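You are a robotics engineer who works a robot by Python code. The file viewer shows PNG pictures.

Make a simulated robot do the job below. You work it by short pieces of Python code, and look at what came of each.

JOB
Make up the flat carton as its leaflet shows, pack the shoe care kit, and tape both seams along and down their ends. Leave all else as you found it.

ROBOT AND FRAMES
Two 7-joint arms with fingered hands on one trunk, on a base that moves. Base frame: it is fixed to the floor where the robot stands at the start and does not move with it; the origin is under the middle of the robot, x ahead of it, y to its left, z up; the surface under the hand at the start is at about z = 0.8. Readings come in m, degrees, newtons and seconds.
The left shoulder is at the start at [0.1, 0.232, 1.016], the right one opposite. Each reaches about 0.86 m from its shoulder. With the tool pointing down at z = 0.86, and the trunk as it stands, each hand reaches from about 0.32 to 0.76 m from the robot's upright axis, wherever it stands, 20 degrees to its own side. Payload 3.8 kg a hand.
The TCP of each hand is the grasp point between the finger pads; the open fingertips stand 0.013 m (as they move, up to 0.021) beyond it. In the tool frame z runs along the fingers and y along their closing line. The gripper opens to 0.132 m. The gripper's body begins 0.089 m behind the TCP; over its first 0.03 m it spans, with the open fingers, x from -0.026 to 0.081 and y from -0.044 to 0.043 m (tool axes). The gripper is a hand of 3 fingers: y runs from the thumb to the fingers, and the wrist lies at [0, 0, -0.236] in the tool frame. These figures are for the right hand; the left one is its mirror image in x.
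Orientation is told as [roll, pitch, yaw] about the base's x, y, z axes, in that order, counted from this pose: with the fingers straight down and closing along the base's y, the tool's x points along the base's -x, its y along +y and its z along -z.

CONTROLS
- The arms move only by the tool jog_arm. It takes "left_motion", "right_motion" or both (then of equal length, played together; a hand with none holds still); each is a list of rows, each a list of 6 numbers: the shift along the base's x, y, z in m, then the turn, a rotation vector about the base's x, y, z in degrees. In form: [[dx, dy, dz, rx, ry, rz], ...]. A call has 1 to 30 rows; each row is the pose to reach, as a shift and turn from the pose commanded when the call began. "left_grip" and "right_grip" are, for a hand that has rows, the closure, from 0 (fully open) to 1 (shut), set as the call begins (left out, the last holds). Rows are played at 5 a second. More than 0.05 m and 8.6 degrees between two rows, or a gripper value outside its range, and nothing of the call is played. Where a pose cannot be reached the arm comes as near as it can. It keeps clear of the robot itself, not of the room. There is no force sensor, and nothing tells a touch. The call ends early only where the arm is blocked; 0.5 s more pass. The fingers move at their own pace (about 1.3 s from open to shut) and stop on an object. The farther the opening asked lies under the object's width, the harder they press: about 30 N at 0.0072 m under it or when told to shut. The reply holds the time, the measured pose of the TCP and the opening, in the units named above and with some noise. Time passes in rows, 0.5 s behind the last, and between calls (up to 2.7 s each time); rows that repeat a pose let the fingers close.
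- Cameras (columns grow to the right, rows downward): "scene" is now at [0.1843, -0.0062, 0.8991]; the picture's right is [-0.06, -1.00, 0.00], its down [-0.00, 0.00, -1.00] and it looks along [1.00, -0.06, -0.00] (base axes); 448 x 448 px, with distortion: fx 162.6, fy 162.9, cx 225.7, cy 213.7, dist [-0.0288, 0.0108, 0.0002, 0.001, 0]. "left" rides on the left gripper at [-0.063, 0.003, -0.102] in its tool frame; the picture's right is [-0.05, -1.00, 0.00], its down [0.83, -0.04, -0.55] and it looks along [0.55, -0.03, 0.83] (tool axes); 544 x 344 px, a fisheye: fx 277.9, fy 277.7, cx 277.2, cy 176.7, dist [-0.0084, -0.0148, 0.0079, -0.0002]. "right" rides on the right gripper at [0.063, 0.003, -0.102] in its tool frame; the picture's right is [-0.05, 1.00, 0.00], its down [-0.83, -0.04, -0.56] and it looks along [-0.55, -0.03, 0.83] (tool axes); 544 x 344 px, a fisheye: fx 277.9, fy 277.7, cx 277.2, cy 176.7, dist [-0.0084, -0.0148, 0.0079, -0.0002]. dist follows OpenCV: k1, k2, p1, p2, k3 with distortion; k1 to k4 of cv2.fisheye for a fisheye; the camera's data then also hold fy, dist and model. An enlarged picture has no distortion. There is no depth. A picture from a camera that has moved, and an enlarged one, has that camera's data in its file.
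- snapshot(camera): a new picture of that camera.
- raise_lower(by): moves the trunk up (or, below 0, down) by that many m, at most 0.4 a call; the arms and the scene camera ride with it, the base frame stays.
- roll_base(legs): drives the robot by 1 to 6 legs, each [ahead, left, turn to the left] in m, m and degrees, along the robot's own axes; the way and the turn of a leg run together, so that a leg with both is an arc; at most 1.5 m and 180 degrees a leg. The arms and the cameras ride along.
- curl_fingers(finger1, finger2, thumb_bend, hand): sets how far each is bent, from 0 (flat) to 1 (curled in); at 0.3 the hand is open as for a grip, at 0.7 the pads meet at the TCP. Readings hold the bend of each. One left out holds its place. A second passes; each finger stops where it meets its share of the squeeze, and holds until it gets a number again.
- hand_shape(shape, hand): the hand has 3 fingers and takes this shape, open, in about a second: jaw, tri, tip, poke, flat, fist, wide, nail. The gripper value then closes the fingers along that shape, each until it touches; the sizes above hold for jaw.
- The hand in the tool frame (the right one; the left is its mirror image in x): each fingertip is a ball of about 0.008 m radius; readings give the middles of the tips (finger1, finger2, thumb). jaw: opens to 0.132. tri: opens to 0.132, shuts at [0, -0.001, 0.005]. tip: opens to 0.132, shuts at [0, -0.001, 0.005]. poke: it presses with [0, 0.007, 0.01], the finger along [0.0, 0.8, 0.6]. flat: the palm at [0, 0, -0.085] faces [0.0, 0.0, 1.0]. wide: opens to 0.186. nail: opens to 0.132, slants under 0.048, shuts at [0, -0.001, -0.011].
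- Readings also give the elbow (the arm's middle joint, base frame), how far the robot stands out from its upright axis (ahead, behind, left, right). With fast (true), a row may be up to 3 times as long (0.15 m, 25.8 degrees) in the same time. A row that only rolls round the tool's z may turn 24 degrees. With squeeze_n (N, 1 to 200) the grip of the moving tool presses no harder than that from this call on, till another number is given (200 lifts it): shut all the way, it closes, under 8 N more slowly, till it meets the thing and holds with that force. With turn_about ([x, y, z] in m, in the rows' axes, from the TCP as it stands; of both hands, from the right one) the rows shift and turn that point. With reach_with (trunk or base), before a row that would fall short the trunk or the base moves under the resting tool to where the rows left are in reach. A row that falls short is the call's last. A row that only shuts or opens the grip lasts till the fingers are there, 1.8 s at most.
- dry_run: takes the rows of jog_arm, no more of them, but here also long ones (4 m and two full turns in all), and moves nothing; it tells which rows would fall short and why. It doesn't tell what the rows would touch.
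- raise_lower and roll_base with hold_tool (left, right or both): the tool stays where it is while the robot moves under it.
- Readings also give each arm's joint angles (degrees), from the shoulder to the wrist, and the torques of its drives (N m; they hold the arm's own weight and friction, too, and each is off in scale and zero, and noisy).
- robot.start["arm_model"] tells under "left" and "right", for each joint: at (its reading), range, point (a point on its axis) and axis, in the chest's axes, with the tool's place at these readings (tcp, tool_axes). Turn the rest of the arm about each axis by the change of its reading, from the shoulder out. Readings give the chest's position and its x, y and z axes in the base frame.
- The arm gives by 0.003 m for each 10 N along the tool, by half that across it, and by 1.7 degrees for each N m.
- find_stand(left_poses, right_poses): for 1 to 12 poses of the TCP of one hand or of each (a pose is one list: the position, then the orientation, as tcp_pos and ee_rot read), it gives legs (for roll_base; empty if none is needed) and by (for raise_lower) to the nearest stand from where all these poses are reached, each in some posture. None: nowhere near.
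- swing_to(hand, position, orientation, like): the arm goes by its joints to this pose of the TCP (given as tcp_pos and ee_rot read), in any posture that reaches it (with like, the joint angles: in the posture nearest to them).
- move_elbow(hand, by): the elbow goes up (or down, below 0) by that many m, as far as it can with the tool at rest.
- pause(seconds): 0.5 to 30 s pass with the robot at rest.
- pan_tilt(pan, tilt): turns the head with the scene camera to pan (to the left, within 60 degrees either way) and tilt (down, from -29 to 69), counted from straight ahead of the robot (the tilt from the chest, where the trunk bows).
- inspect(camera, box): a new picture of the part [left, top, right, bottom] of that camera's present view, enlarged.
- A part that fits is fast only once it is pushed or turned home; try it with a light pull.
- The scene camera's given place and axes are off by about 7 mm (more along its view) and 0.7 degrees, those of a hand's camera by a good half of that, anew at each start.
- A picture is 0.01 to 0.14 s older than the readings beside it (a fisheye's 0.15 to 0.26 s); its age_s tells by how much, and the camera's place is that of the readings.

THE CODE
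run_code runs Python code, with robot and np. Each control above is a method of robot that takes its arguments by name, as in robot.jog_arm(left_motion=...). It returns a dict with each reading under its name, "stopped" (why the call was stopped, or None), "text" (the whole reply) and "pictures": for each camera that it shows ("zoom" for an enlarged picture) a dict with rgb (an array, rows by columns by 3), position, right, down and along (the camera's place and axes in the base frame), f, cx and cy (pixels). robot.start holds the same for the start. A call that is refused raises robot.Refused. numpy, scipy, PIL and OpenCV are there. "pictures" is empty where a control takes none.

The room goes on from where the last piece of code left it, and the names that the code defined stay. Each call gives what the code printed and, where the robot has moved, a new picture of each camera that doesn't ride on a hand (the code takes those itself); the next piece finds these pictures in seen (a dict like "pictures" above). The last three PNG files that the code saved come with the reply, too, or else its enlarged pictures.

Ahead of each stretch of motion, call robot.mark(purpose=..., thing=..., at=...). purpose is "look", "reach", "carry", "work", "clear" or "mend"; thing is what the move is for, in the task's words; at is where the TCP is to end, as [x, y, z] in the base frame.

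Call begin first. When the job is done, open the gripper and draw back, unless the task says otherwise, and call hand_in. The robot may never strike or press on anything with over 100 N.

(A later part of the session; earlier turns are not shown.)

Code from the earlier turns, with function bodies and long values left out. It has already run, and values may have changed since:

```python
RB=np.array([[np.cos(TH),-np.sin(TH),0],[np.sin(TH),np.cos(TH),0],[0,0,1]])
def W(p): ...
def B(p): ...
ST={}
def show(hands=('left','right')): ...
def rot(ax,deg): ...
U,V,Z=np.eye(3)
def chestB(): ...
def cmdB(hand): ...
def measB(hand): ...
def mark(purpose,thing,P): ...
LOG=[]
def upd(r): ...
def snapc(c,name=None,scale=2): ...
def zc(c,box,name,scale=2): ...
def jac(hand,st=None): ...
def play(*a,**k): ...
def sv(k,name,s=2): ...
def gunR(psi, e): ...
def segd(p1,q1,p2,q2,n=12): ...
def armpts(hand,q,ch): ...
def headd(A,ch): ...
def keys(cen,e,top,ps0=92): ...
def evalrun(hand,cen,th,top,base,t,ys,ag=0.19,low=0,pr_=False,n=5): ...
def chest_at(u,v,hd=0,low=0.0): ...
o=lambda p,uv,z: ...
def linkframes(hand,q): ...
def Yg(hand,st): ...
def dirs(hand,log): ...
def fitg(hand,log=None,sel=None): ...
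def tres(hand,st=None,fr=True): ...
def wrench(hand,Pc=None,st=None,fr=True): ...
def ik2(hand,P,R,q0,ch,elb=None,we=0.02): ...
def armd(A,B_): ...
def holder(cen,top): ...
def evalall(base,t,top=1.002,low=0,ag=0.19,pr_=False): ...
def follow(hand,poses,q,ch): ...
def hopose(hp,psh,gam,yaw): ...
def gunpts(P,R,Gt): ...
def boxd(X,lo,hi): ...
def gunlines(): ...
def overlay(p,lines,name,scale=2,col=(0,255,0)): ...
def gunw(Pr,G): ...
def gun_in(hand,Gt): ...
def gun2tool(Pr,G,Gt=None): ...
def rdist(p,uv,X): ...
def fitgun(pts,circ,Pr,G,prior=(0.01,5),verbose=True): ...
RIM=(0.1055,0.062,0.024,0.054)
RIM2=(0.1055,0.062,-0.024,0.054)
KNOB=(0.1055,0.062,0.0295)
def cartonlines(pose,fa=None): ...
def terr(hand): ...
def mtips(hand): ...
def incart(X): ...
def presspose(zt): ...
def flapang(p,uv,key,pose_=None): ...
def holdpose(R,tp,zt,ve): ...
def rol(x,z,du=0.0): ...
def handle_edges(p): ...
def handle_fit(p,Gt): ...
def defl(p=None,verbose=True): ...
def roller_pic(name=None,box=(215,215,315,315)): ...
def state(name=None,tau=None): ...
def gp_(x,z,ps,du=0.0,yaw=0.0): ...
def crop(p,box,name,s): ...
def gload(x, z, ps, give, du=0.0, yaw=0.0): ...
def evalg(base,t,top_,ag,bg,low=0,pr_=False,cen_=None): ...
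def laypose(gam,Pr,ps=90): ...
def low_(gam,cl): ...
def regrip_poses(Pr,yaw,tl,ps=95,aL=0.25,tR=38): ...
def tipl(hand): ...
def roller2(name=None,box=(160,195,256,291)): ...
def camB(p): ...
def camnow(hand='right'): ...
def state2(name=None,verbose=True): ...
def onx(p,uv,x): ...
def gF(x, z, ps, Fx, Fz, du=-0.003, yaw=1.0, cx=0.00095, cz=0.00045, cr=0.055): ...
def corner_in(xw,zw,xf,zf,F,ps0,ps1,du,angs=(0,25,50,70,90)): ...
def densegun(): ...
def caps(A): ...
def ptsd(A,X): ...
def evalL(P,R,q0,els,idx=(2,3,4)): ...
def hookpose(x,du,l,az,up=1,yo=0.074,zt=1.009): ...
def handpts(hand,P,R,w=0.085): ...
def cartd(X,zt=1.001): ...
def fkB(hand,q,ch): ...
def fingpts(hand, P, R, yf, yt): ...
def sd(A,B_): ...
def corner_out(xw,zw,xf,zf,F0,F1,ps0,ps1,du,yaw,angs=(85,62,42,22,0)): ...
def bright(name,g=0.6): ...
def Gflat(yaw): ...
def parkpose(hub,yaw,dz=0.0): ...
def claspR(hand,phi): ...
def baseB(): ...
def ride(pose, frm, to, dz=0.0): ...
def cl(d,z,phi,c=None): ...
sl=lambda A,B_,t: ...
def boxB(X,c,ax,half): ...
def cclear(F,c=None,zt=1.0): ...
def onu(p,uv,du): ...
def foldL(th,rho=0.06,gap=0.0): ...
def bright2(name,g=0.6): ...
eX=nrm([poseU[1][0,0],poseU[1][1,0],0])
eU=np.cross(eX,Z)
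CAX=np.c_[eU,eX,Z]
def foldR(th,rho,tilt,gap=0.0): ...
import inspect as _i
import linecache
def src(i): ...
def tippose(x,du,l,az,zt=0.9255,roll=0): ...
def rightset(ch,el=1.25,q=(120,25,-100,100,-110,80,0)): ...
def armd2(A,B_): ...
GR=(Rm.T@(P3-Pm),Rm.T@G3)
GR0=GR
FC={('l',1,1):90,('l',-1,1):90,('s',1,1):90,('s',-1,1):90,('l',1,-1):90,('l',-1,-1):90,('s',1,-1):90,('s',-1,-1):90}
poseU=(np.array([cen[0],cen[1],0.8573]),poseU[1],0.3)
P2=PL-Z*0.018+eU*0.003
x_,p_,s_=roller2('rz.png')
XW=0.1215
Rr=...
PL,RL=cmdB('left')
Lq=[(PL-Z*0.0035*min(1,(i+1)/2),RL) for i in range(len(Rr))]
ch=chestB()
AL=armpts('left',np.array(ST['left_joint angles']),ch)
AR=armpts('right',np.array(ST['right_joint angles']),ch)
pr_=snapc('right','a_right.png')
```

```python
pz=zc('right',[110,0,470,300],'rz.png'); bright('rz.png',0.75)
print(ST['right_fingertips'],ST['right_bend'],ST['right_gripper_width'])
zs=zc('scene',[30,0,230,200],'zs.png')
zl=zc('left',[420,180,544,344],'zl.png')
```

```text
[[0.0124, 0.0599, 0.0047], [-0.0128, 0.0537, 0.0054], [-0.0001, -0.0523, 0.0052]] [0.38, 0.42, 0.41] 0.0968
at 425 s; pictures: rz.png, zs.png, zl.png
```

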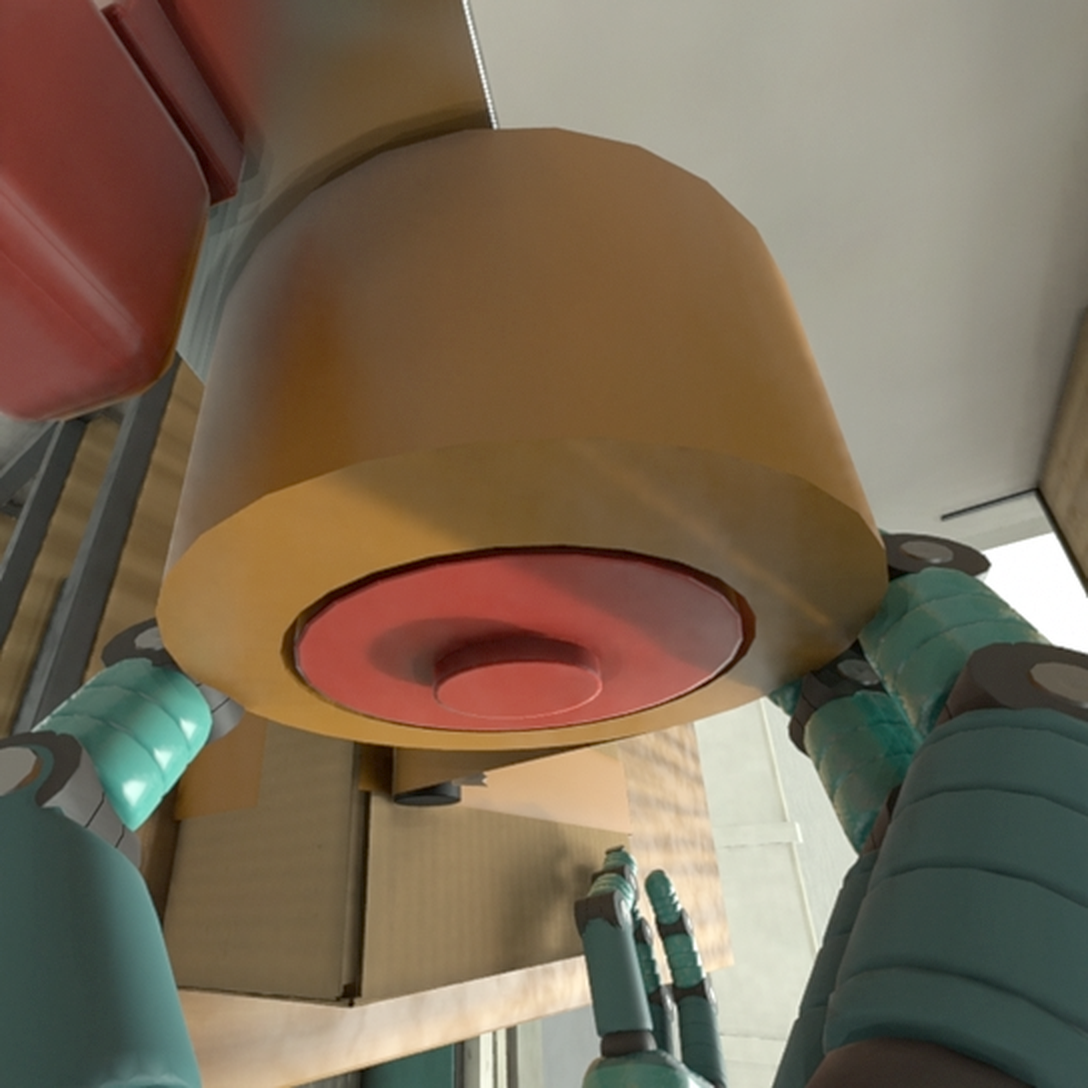

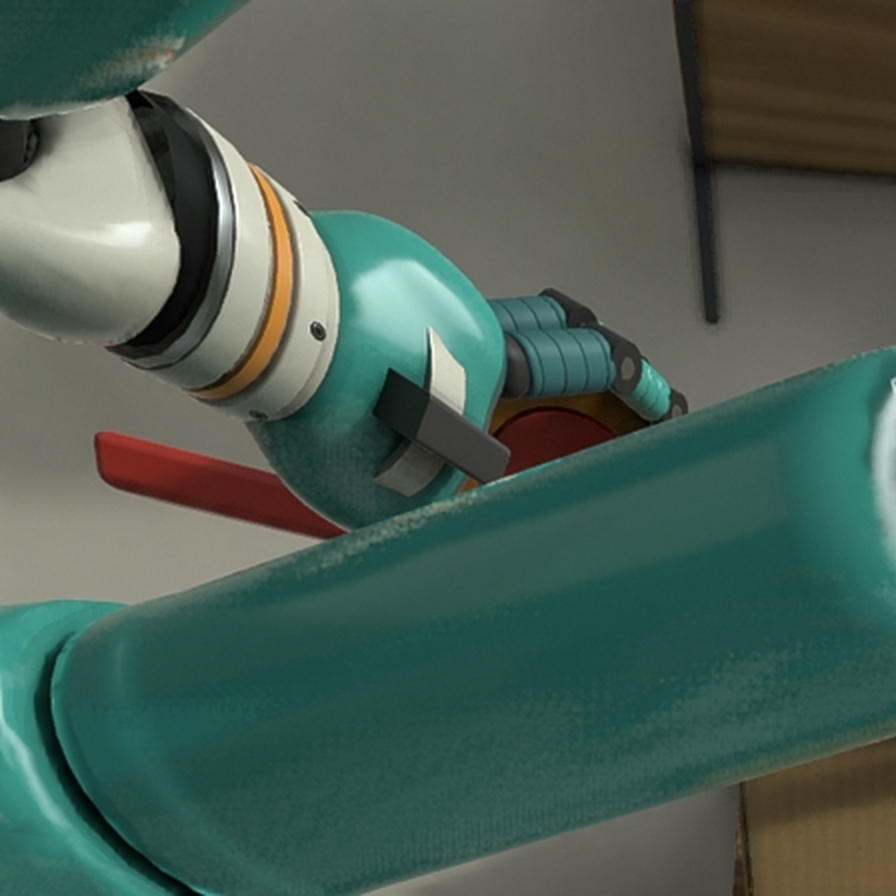

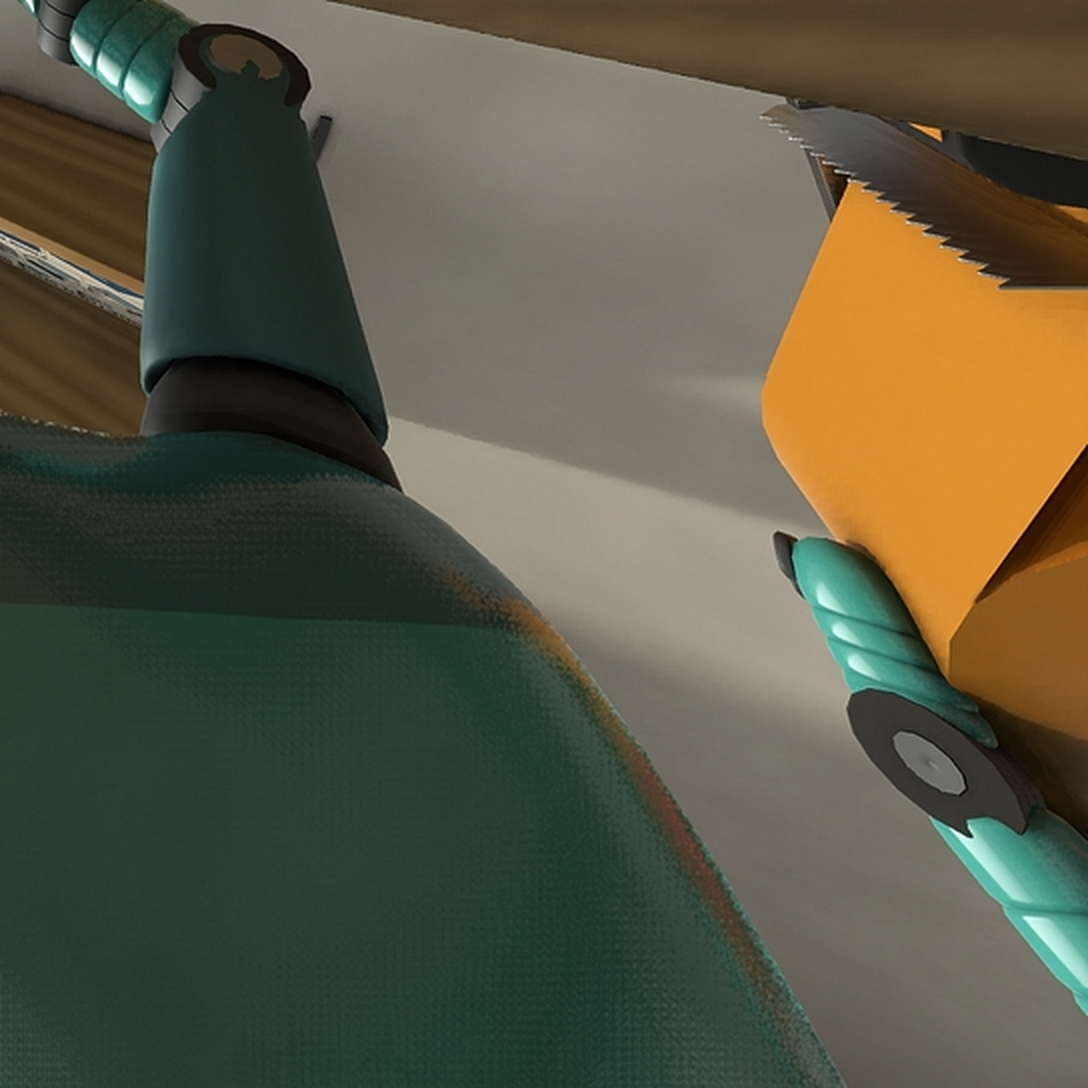

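```python
rim=[(157,612),(168,570),(200,535),(262,498),(340,465),(440,444),(560,438),(690,447),(790,474),(858,508),(886,550),(886,595),(860,635),(780,690),(690,722),(590,744),(490,750),(390,745),(300,730),(235,700),(180,660)]
rim2=[(380,153),(470,129),(555,127),(640,146),(708,182),(755,228),(300,200)]
Pr,G=gun_in('right',GR)
Gi=rot(eU,0)@gunR(18,eX); Pi=rol(0.10,0.926)
P3,G3=fitgun([(pz,(518,688),KNOB)],[(pz,rim,RIM),(pz,rim2,RIM2),(pz,[(393,797),(425,805),(460,797)],(0,0,0.025,0.012))],Pi,Gi,prior=(0.05,30))
overlay(pz,gunw(P3,G3),'rz2.png'); overlay(zs,gunw(P3,G3),'zs.png')
print('roller',incart(P3),'psi',np.degrees(np.arctan2(G3[2,0],G3[:,0]@eX)),'c',G3[:,2]@CAX,'hub',incart(P3+G3@np.array([0.1055,0.062,0])))
T=(mtips('right')-P3)@G3; print('tips',T.round(4)); d=T[:,:2]-[0.1055,0.062]; print('r',np.linalg.norm(d,axis=1).round(4),'ang',np.degrees(np.arctan2(d[:,1],d[:,0])).round(1))
Pm,Rm=measB('right'); print('hub in tool',Rm.T@(P3+G3@np.array([0.1055,0.062,0])-Pm),'was',GR[0]+GR[1]@np.array([0.1055,0.062,0]))
print(Rm.T@G3)
```

```text
roller [ 0.1344 -0.036   0.9195] shift [-0.0017  0.001  -0.0065] rot [-0.1  0.7  0.2] res [2.  0.1 0.1 0.  0.2 0.  0.1 0.3 0.2 0.2 0.1 0.  0.1 0.  0.1 0.  0.4 0.2
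 0.2 0.5 0.2 0.1 0.1 0.  0.  0.  0.  0.1 0.2 0.2 0.1 0.1]
roller [[-0.00167699  0.1010521   0.91954095]] psi 17.956022622884156 c [-0.99991289 -0.00293815  0.01286743] hub [[-7.38268277e-04  1.82300441e-01  1.01104000e+00]]
tips [[ 0.0872  0.111  -0.0037]
 [ 0.0679  0.0994  0.0092]
 [ 0.1053 -0.0003  0.0015]]
r [0.0523 0.053  0.0623] ang [110.5 135.2 -90.2]
hub in tool [ 0.01452367  0.00791919 -0.00170845] was [0.00155632 0.00099852 0.00626347]
[[ 0.81352074  0.21926646 -0.5386151 ]
 [-0.25418904  0.96710514  0.00977631]
 [-0.52304105 -0.12895683 -0.84249522]]
at 425 s; pictures: rz2.png, zs.png
```

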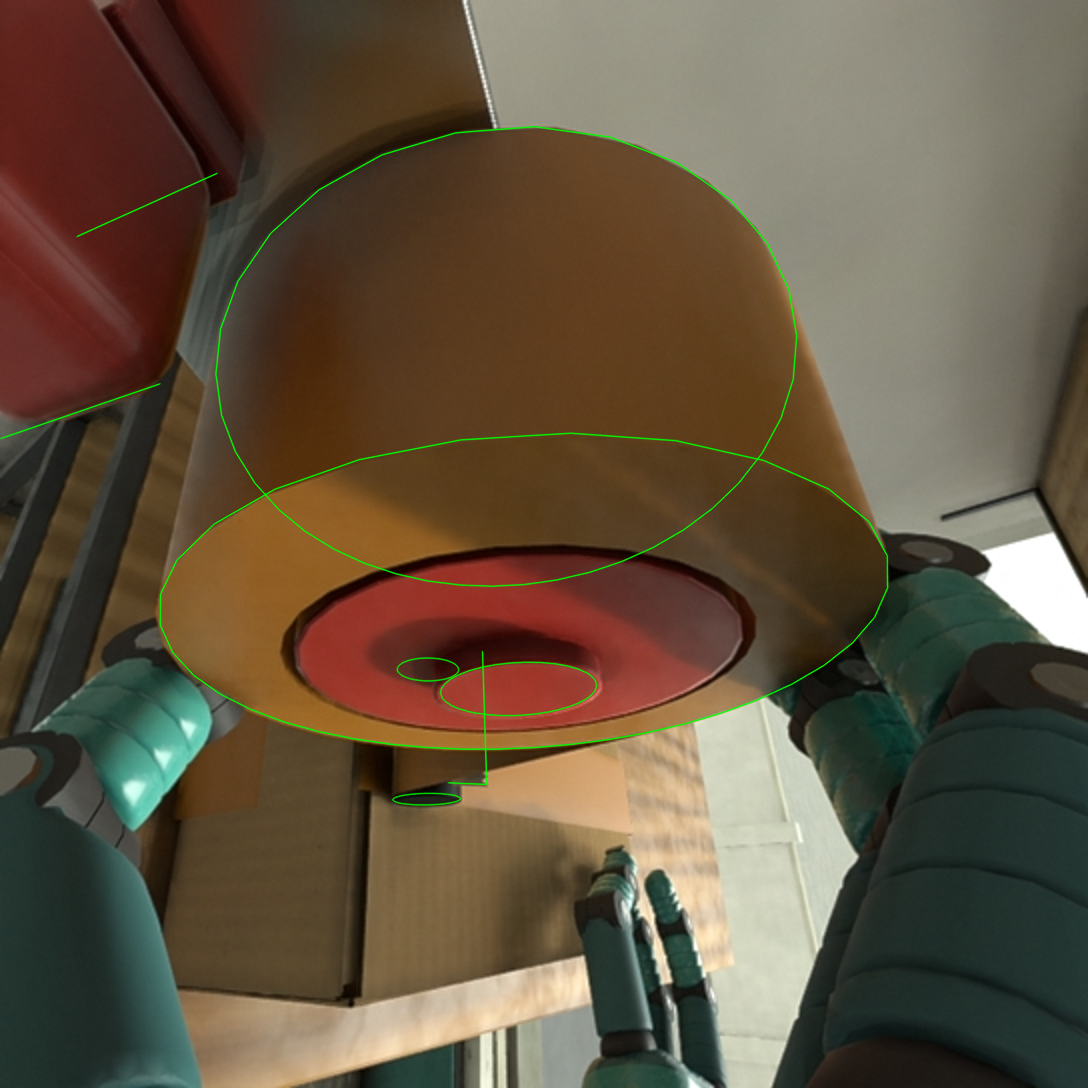

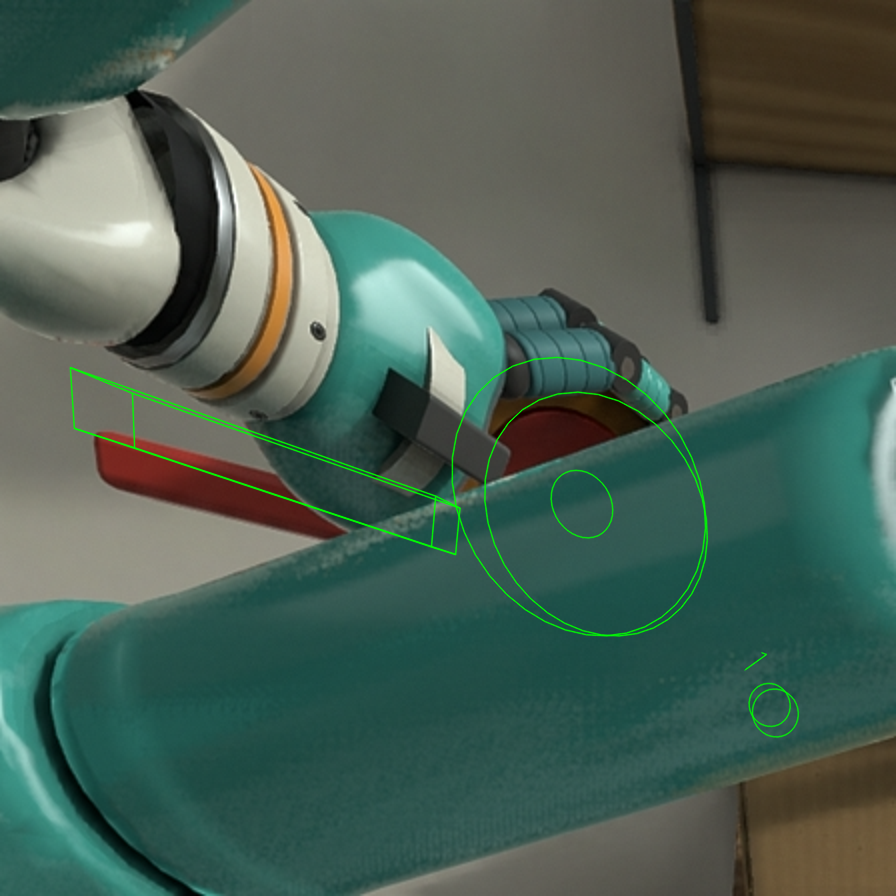

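```python
r=robot.dry_run(right_motion=[[0,0,0,0,0,0]]); print(r['text'])
print('old tips base',W(mtips('right')).round(3))
Pc,Rc=camnow(); Pm,Rm=measB('right'); print('cam in old tool',Rm.T@(Pc-Pm), (Rm.T@Rc).round(3))
pr2=snapc('right','a_right2.png'); ps2=snapc('scene','a_scene.png'); overlay(ps2,gunw(P3,G3),'a_scene.png')
print(np.abs(np.asarray(pr2['rgb']).astype(float)-np.asarray(pr_['rgb'])).mean(), pr2.get('age_s'), B(ps2['position']),B(zs['position']))
```

```text
every row is in reach
right fingertips at the last pose, as now bent (base frame): [[0.463, 0.217, 1.053], [0.454, 0.201, 1.036], [0.449, 0.268, 0.954]]
old tips base [[0.463 0.218 1.052]
 [0.453 0.201 1.035]
 [0.449 0.267 0.952]]
cam in old tool [ 0.05912111  0.00717255 -0.10225149] [[-0.057 -0.833 -0.551]
 [ 0.998 -0.042 -0.04 ]
 [ 0.01  -0.552  0.834]]
4.980267470360237 0.254 [-0.28865312 -0.02491592  0.96171016] [-0.28865312 -0.02491592  0.96171016]
at 425 s; pictures: scene, a_right2.png, a_scene.png
```

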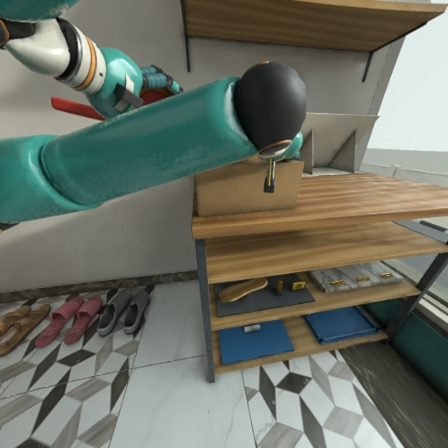

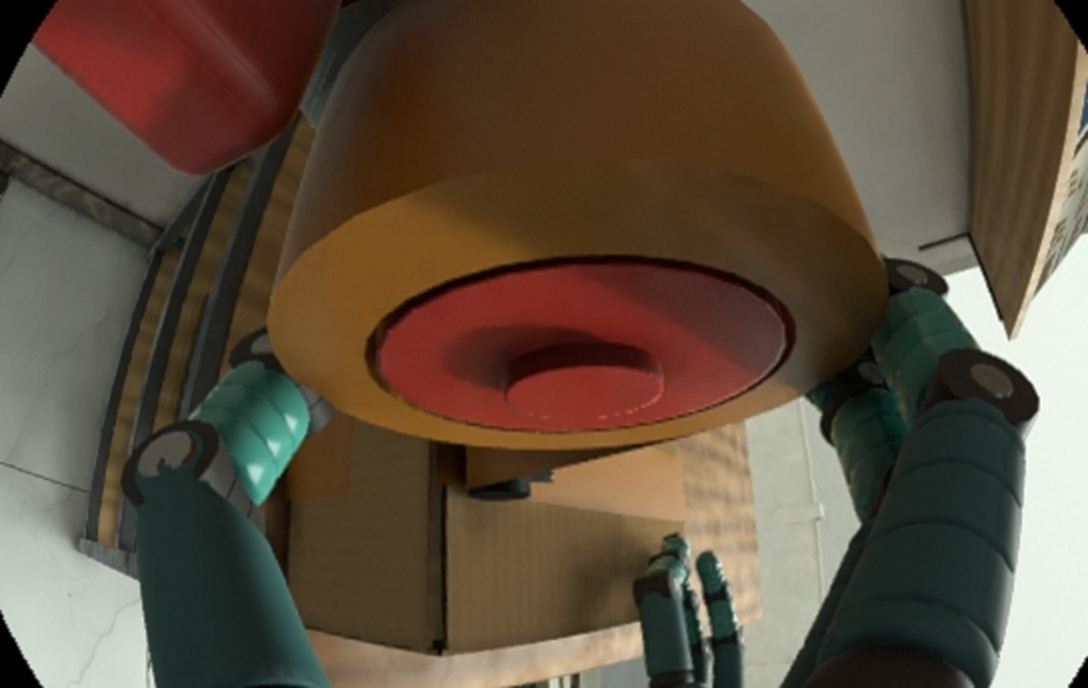

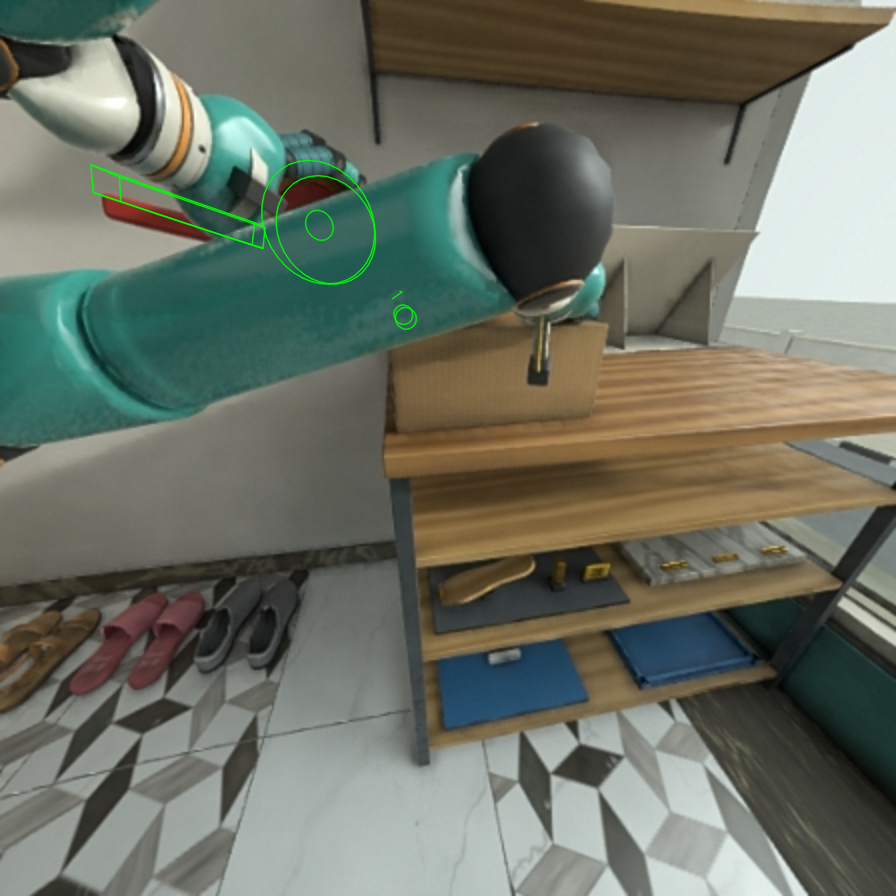

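```python
overlay(pr2,gunw(P3,G3)+cartonlines(poseU,FC),'a_right2.png')
pz2=zc('right',[122,110,422,250],'rz.png'); bright('rz.png',0.75); overlay(pz2,gunw(P3,G3),'rz2.png')
for p in(pz,pz2,pr2): print(B(p['position']).round(4),(RB.T@np.array(p['along'])).round(3),(RB.T@np.array(p['right'])).round(3),p['f'],p['cx'],p['cy'],p['rgb'].shape)
```

```text
[0.0704 0.1212 1.0602] [ 0.423 -0.736 -0.529] [-0.003 -0.585  0.811] 288.8 243.0 324.2 (544, 544, 3)
[0.0704 0.1212 1.0602] [ 0.423 -0.736 -0.529] [-0.003 -0.585  0.811] 438.8 283.5 265.4 (544, 544, 3)
[0.0704 0.1212 1.0602] [ 0.423 -0.736 -0.529] [-0.003 -0.585  0.811] 277.9 277.2 176.7 (344, 544, 3)
at 425 s; pictures: a_right2.png, rz.png, rz2.png
```

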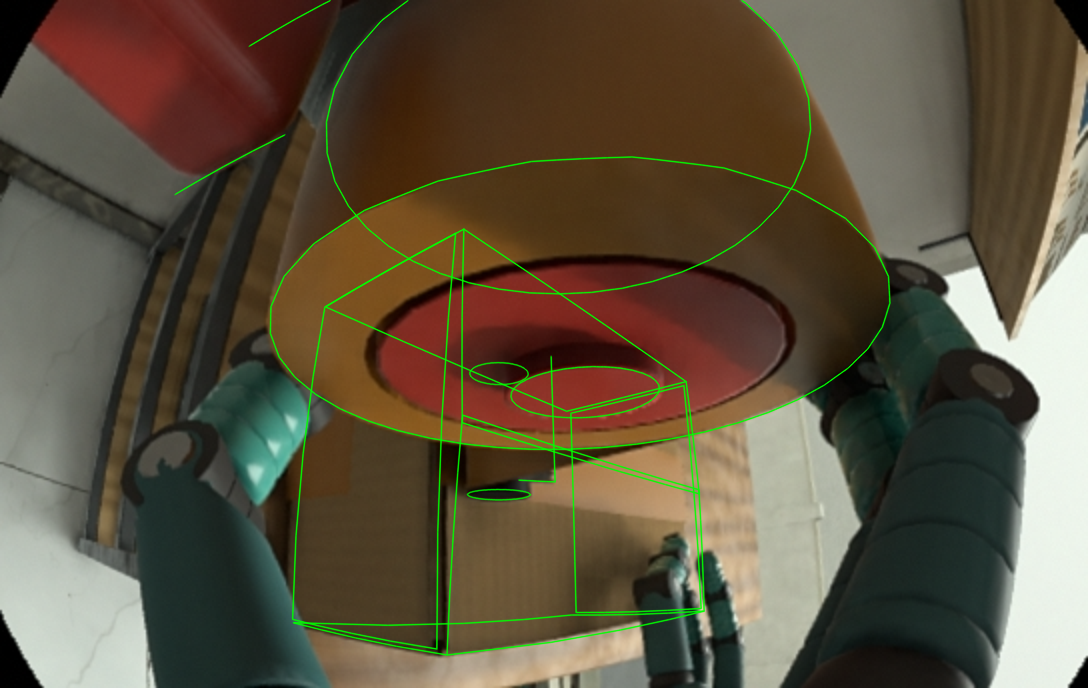

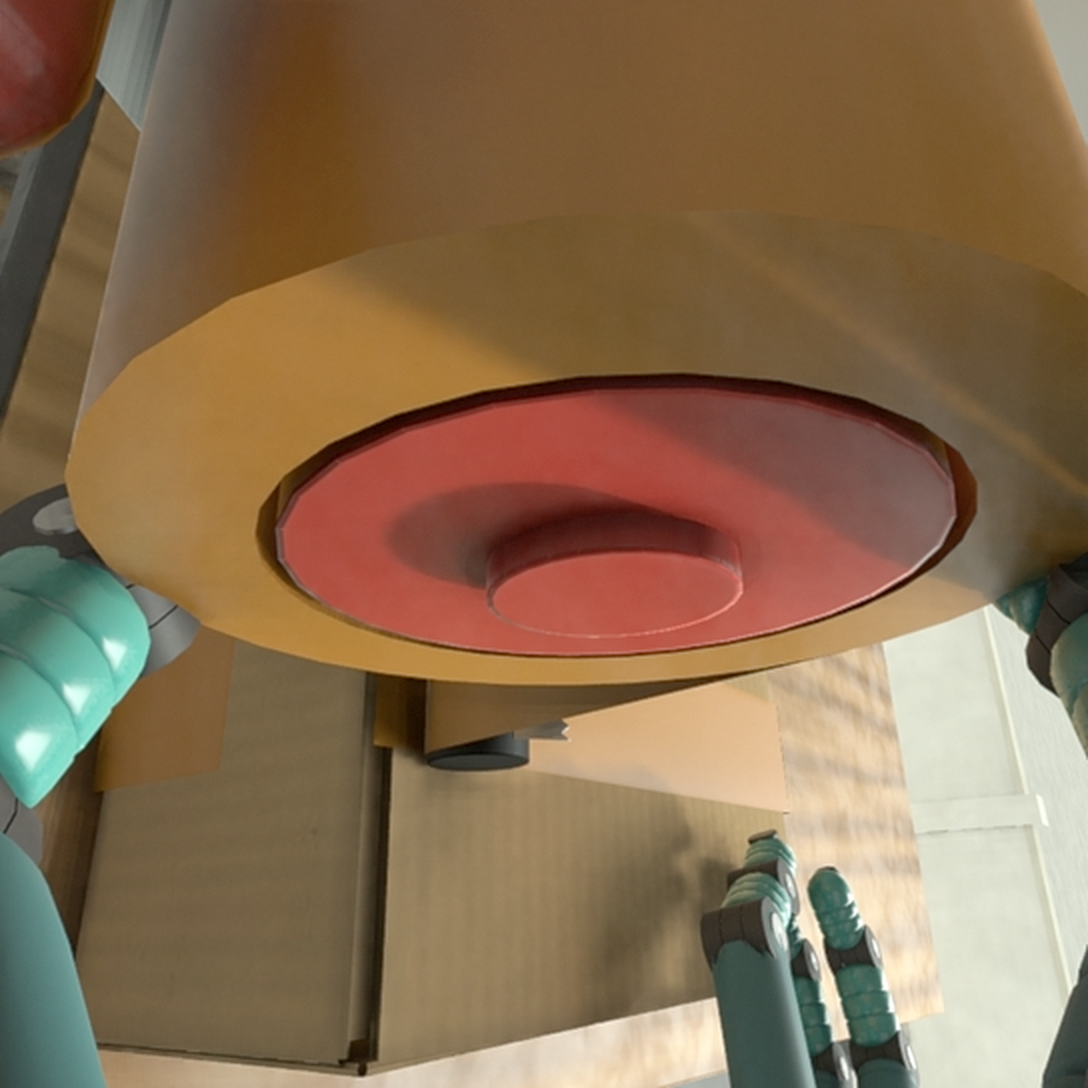

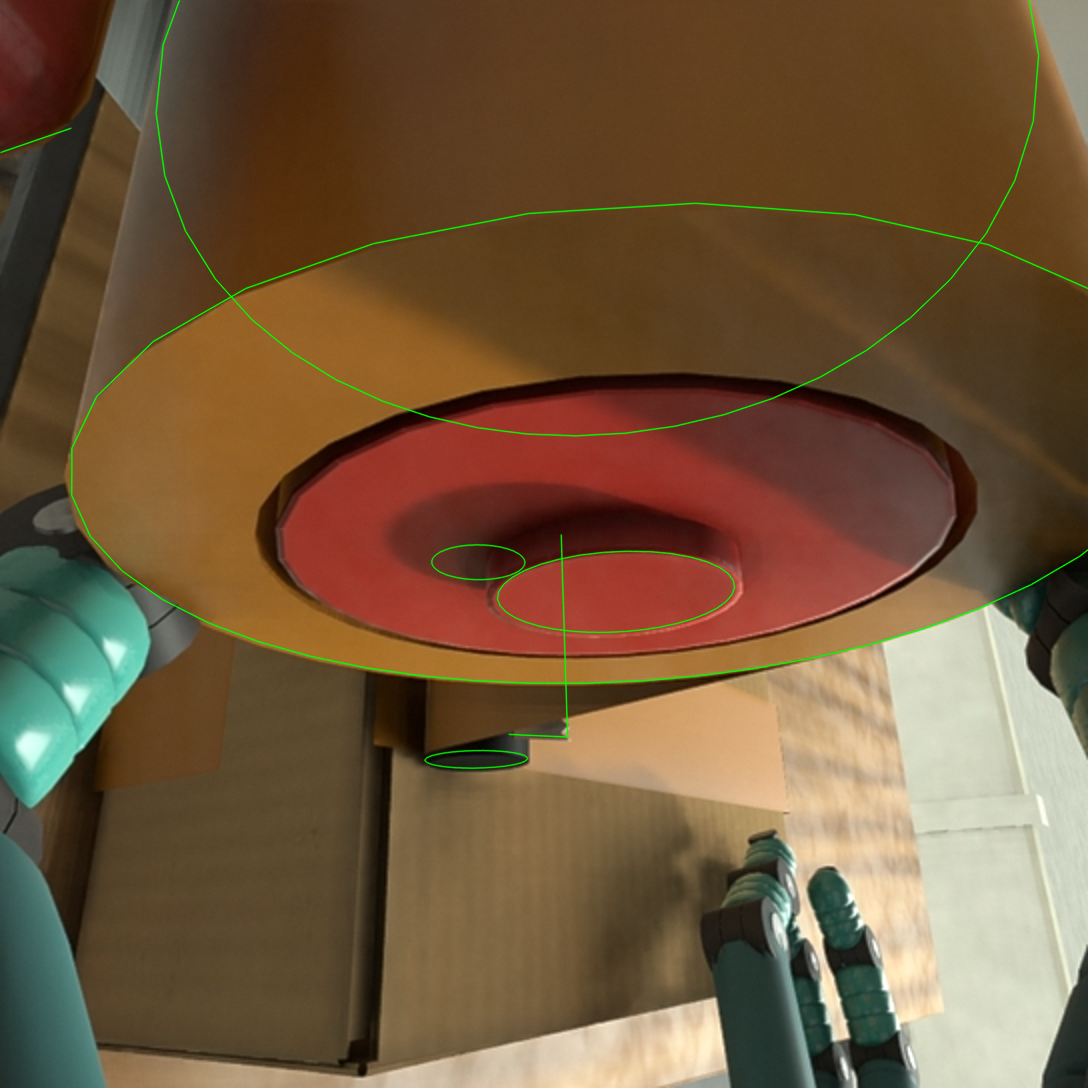

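```python
r=upd(robot.pause(seconds=0.5)); show(['right']); print(ST['right_fingertips'],wrench('right')[0],wrench('left')[0])
pz=zc('right',[110,0,470,300],'rz.png'); bright('rz.png',0.75)
zs=zc('scene',[30,0,230,200],'zs.png'); pr2=snapc('right','a_right2.png')
```

```text
t 425.4 stopped: None | base uv [-0.482  0.004] hd -9.7 chest [-4.500e-01  1.000e-03  1.099e+00]
  right P [0.1266 0.0385 0.9991] z [ 0.85 -0.43 -0.3 ] y [ 0.02 -0.55  0.84] w 0.0956 bend [0.38, 0.42, 0.42] q [133.8, 5.2, -100.4, 75.3, -133.1, 98.2, -32.6] elb [-0.14 -0.13  1.18] ('err', array([ 0.0005,  0.0002, -0.0001]))
[[0.0115, 0.062, 0.0041], [-0.0128, 0.0537, 0.0054], [-0.0001, -0.0523, 0.0052]] [-0.4  0.3 -0.6] [-2.9  1.  14.5]
at 425 s; pictures: scene, rz.png, zs.png, a_right2.png
```

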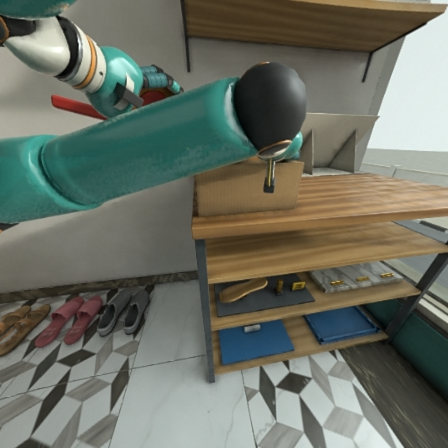

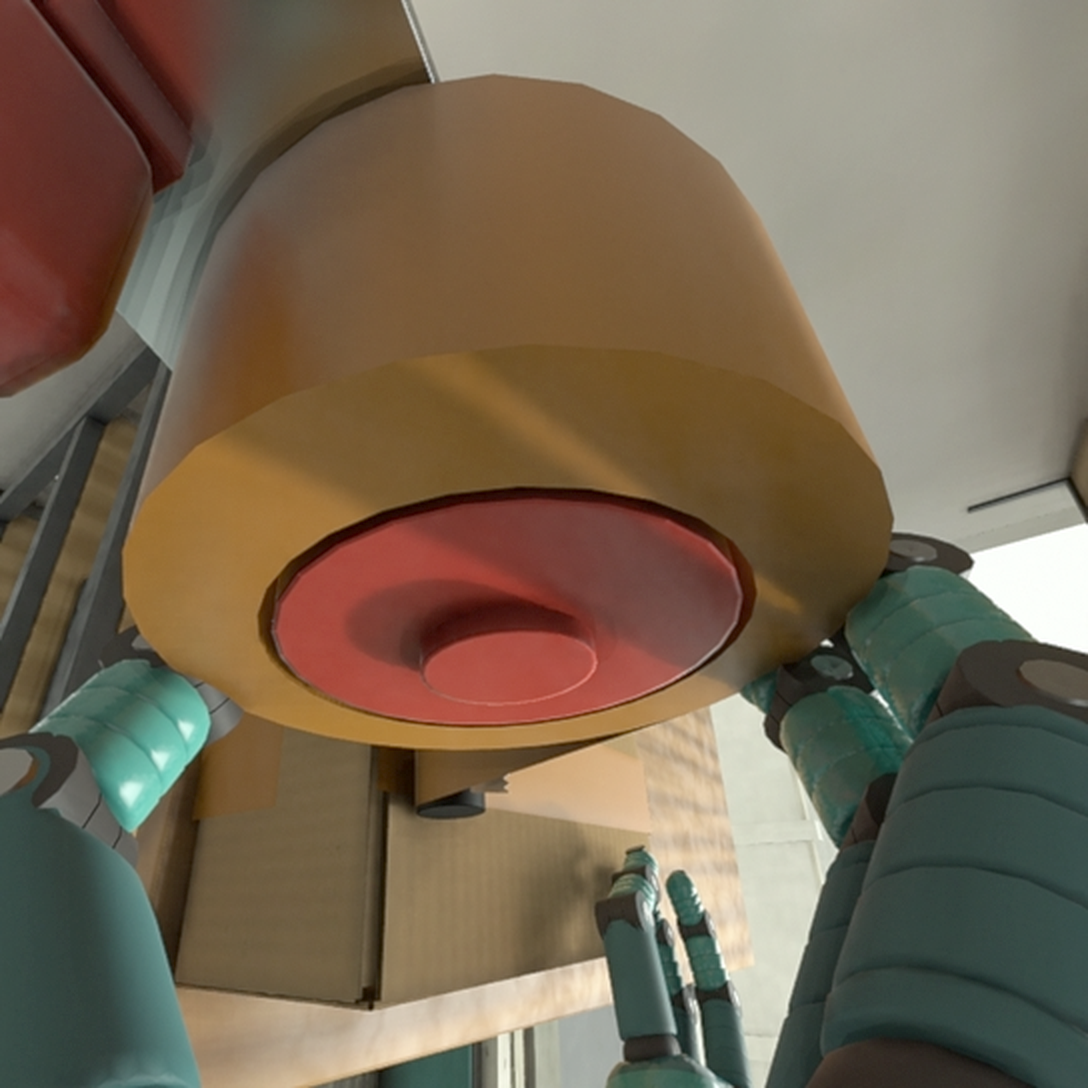

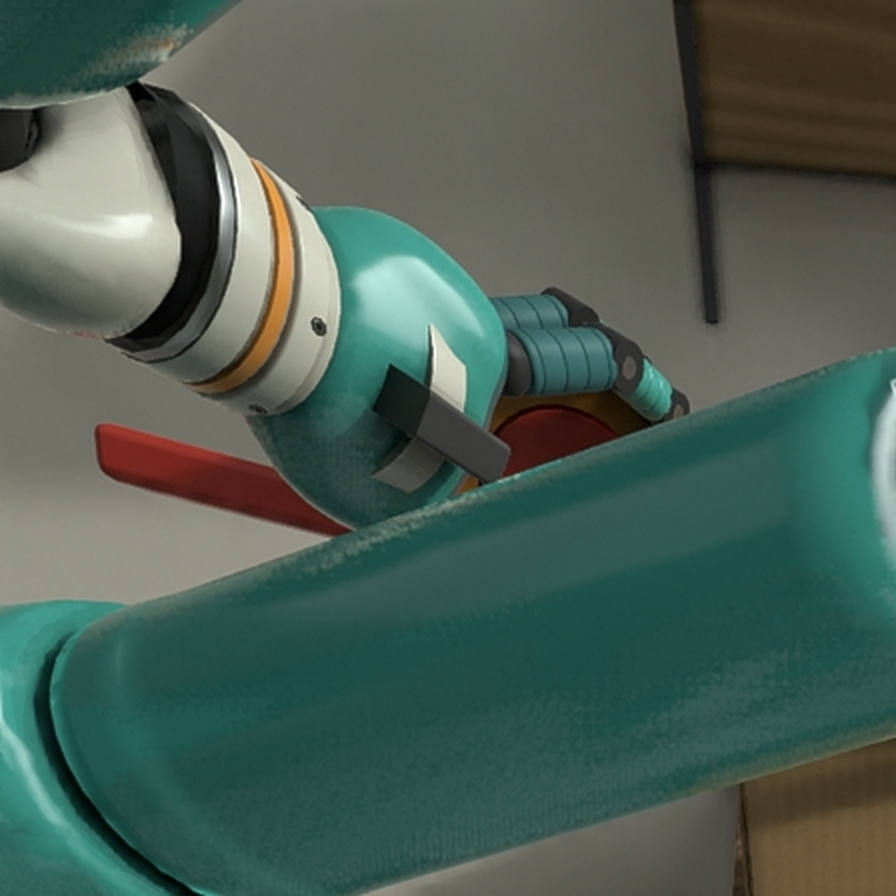

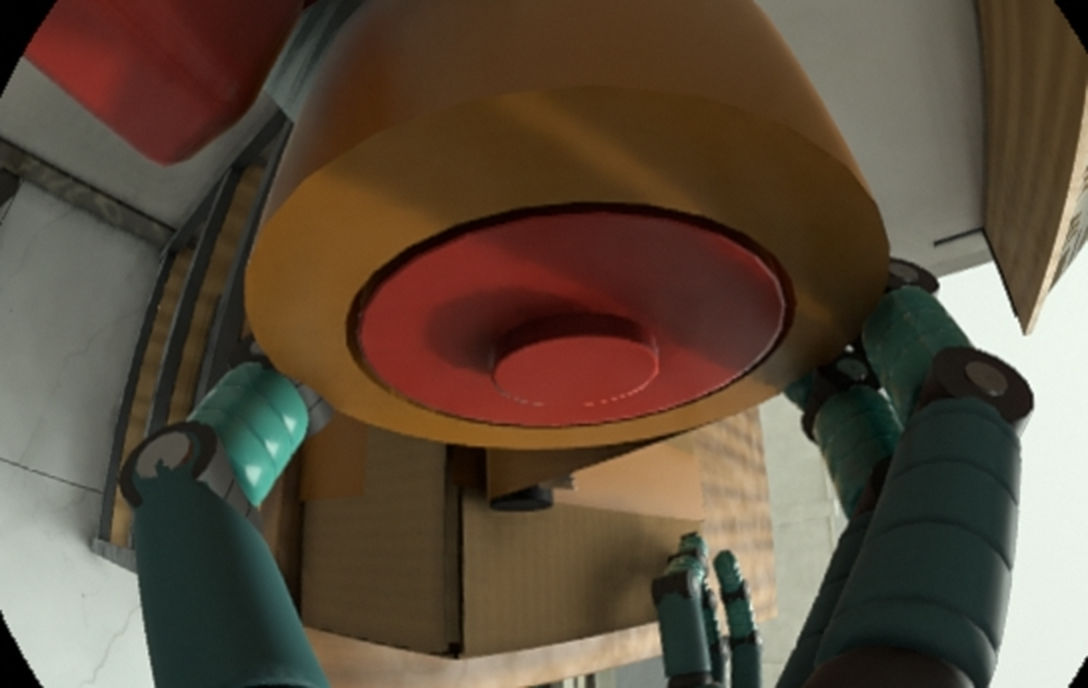

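```python
rim=[(122,555),(140,505),(195,448),(285,395),(410,358),(530,344),(650,350),(760,378),(835,420),(878,465),(893,520),(885,570),(850,612),(785,662),(690,712),(590,740),(480,751),(380,747),(290,731),(215,695),(155,650),(128,605)]
rim2=[(325,120),(410,87),(495,74),(585,85),(660,117),(720,163),(265,170)]
P3,G3=fitgun([(pz,(509,666),KNOB)],[(pz,rim,RIM),(pz,rim2,RIM2),(pz,[(416,808),(450,818),(485,808)],(0,0,0.025,0.012))],P3,G3,prior=(0.05,30))
overlay(pz,gunw(P3,G3),'rz2.png'); overlay(zs,gunw(P3,G3),'zs.png')
def grep(P3,G3):
    print('roller',incart(P3).round(4),'psi %.1f'%np.degrees(np.arctan2(G3[2,0],G3[:,0]@eX)),'c',(G3[:,2]@CAX).round(3),'hub',incart(P3+G3@np.array([0.1055,0.062,0])).round(4))
    T=(mtips('right')-P3)@G3; print('tips',T.round(4).tolist()); d=T[:,:2]-[0.1055,0.062]; print('r',np.linalg.norm(d,axis=1).round(4),'ang',np.degrees(np.arctan2(d[:,1],d[:,0])).round(1))
    Pm,Rm=measB('right'); print('hub in tool',(Rm.T@(P3+G3@np.array([0.1055,0.062,0])-Pm)).round(4)); print((Rm.T@G3).round(3))
grep(P3,G3); print(pz.get('age_s'),pr2.get('age_s'))
```

```text
roller [ 0.129  -0.0375  0.9263] shift [-0.0054 -0.0016  0.0067] rot [-4.4  3.  -1.2] res [2.1 0.1 0.1 0.  0.  0.1 0.2 0.2 0.2 0.2 0.  0.1 0.4 0.1 0.4 0.2 0.5 0.4
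 0.4 0.6 0.1 0.  0.  0.1 0.  0.  0.  0.  0.1 0.1 0.5 0.1 0.3]
roller [[-0.0071  0.0997  0.9263]] psi 13.6 c [-0.998  0.022  0.067] hub [[5.0000e-04 1.8750e-01 1.0111e+00]]
tips [[0.0774, 0.114, 0.0], [0.0599, 0.0985, 0.0105], [0.106, 0.0028, 0.0001]]
r [0.0591 0.0584 0.0592] ang [118.4 141.4 -89.5]
hub in tool [ 0.018   0.0036 -0.0024]
[[ 0.811  0.313 -0.494]
 [-0.337  0.94   0.041]
 [-0.477 -0.133 -0.869]]
0.232 0.232
at 425 s; pictures: rz2.png, zs.png
```

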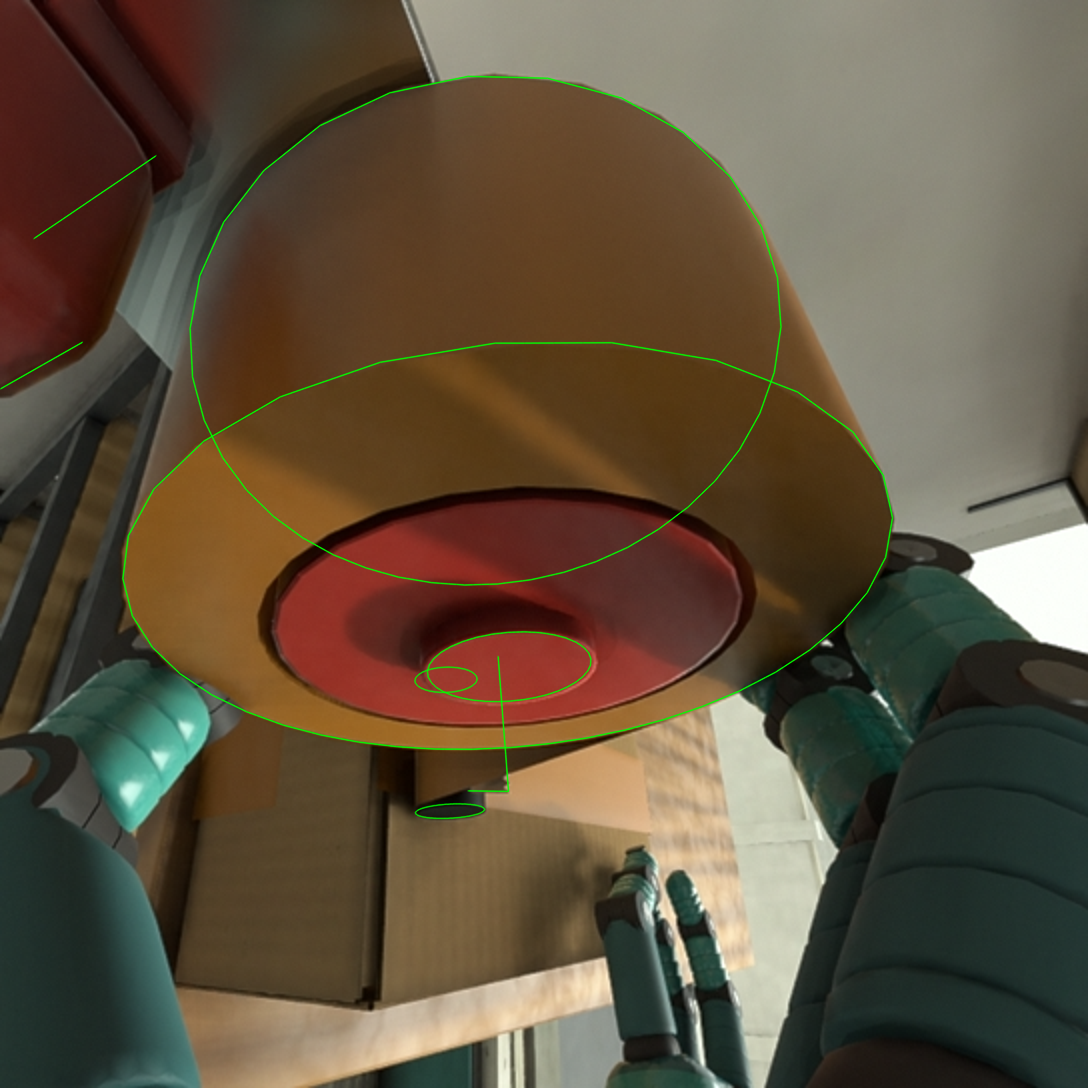

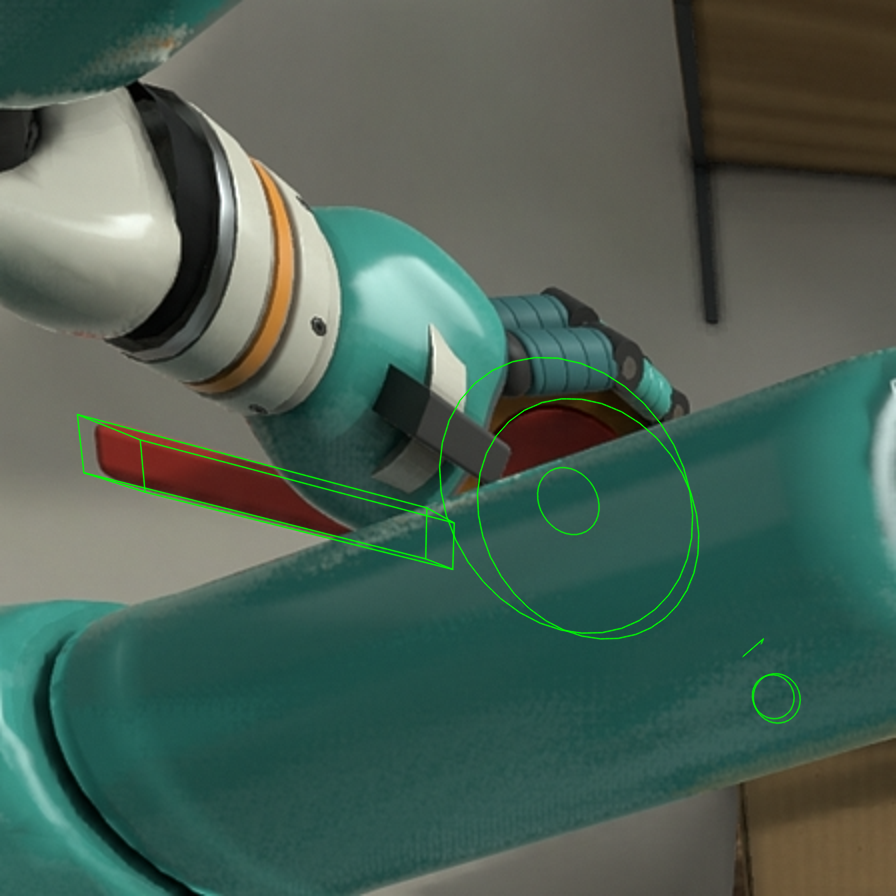

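```python
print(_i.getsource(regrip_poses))
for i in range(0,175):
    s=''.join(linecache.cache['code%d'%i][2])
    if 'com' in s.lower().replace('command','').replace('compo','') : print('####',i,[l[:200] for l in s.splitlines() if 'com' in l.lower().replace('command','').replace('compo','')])
# wrist torques with the gun in free air -> centre of mass
def wrench6(hand,st,Pc):
    Jv,Jw=jac(hand,st); d=tres(hand,st,False); w=1/np.array([.5,.5,.3,.3,.06,.06,.05]); A=np.c_[Jv.T,Jw.T]
    return -np.linalg.lstsq(A*w[:,None],d*w,rcond=None)[0]
for s in LOG[-16:]: print(s['time_s'],wrench6('right',s,None).round(2),tres('right',s,False).round(2))
```

```text
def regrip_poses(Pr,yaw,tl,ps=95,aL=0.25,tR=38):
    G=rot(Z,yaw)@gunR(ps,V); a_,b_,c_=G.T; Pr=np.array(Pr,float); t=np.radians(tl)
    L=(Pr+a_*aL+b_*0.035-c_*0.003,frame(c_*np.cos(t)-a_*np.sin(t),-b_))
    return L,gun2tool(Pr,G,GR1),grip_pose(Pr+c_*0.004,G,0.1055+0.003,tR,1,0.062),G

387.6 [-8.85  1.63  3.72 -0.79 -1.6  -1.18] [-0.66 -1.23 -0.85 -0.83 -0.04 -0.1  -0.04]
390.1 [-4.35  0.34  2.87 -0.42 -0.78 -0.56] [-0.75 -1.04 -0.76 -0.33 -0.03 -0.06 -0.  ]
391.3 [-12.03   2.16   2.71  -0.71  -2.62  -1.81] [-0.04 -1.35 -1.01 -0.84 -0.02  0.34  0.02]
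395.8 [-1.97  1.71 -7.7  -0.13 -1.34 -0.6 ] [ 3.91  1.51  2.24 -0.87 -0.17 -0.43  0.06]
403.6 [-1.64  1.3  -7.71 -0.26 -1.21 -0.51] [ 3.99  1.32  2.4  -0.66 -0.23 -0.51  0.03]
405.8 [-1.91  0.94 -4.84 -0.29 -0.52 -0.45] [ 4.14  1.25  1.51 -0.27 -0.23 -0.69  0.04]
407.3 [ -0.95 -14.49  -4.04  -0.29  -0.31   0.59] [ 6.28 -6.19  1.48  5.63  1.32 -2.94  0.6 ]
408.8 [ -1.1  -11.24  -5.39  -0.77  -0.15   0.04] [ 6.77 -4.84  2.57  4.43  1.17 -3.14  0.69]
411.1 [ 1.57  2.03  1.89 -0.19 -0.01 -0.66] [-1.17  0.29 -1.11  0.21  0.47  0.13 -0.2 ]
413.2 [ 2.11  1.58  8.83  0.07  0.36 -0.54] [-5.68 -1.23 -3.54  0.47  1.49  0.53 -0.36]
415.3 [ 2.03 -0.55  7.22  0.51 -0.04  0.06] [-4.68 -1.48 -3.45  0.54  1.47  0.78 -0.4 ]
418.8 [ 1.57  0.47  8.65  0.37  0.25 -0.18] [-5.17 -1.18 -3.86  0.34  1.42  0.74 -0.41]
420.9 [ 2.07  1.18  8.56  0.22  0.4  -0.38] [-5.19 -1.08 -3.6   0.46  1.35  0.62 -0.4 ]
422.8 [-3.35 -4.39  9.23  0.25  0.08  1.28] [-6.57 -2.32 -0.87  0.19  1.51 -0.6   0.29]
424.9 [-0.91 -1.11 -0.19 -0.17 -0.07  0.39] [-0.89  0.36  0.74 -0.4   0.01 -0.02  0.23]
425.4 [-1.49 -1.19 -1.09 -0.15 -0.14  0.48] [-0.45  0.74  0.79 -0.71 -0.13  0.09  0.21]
at 425 s; pictures: none, as the robot has not moved
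```

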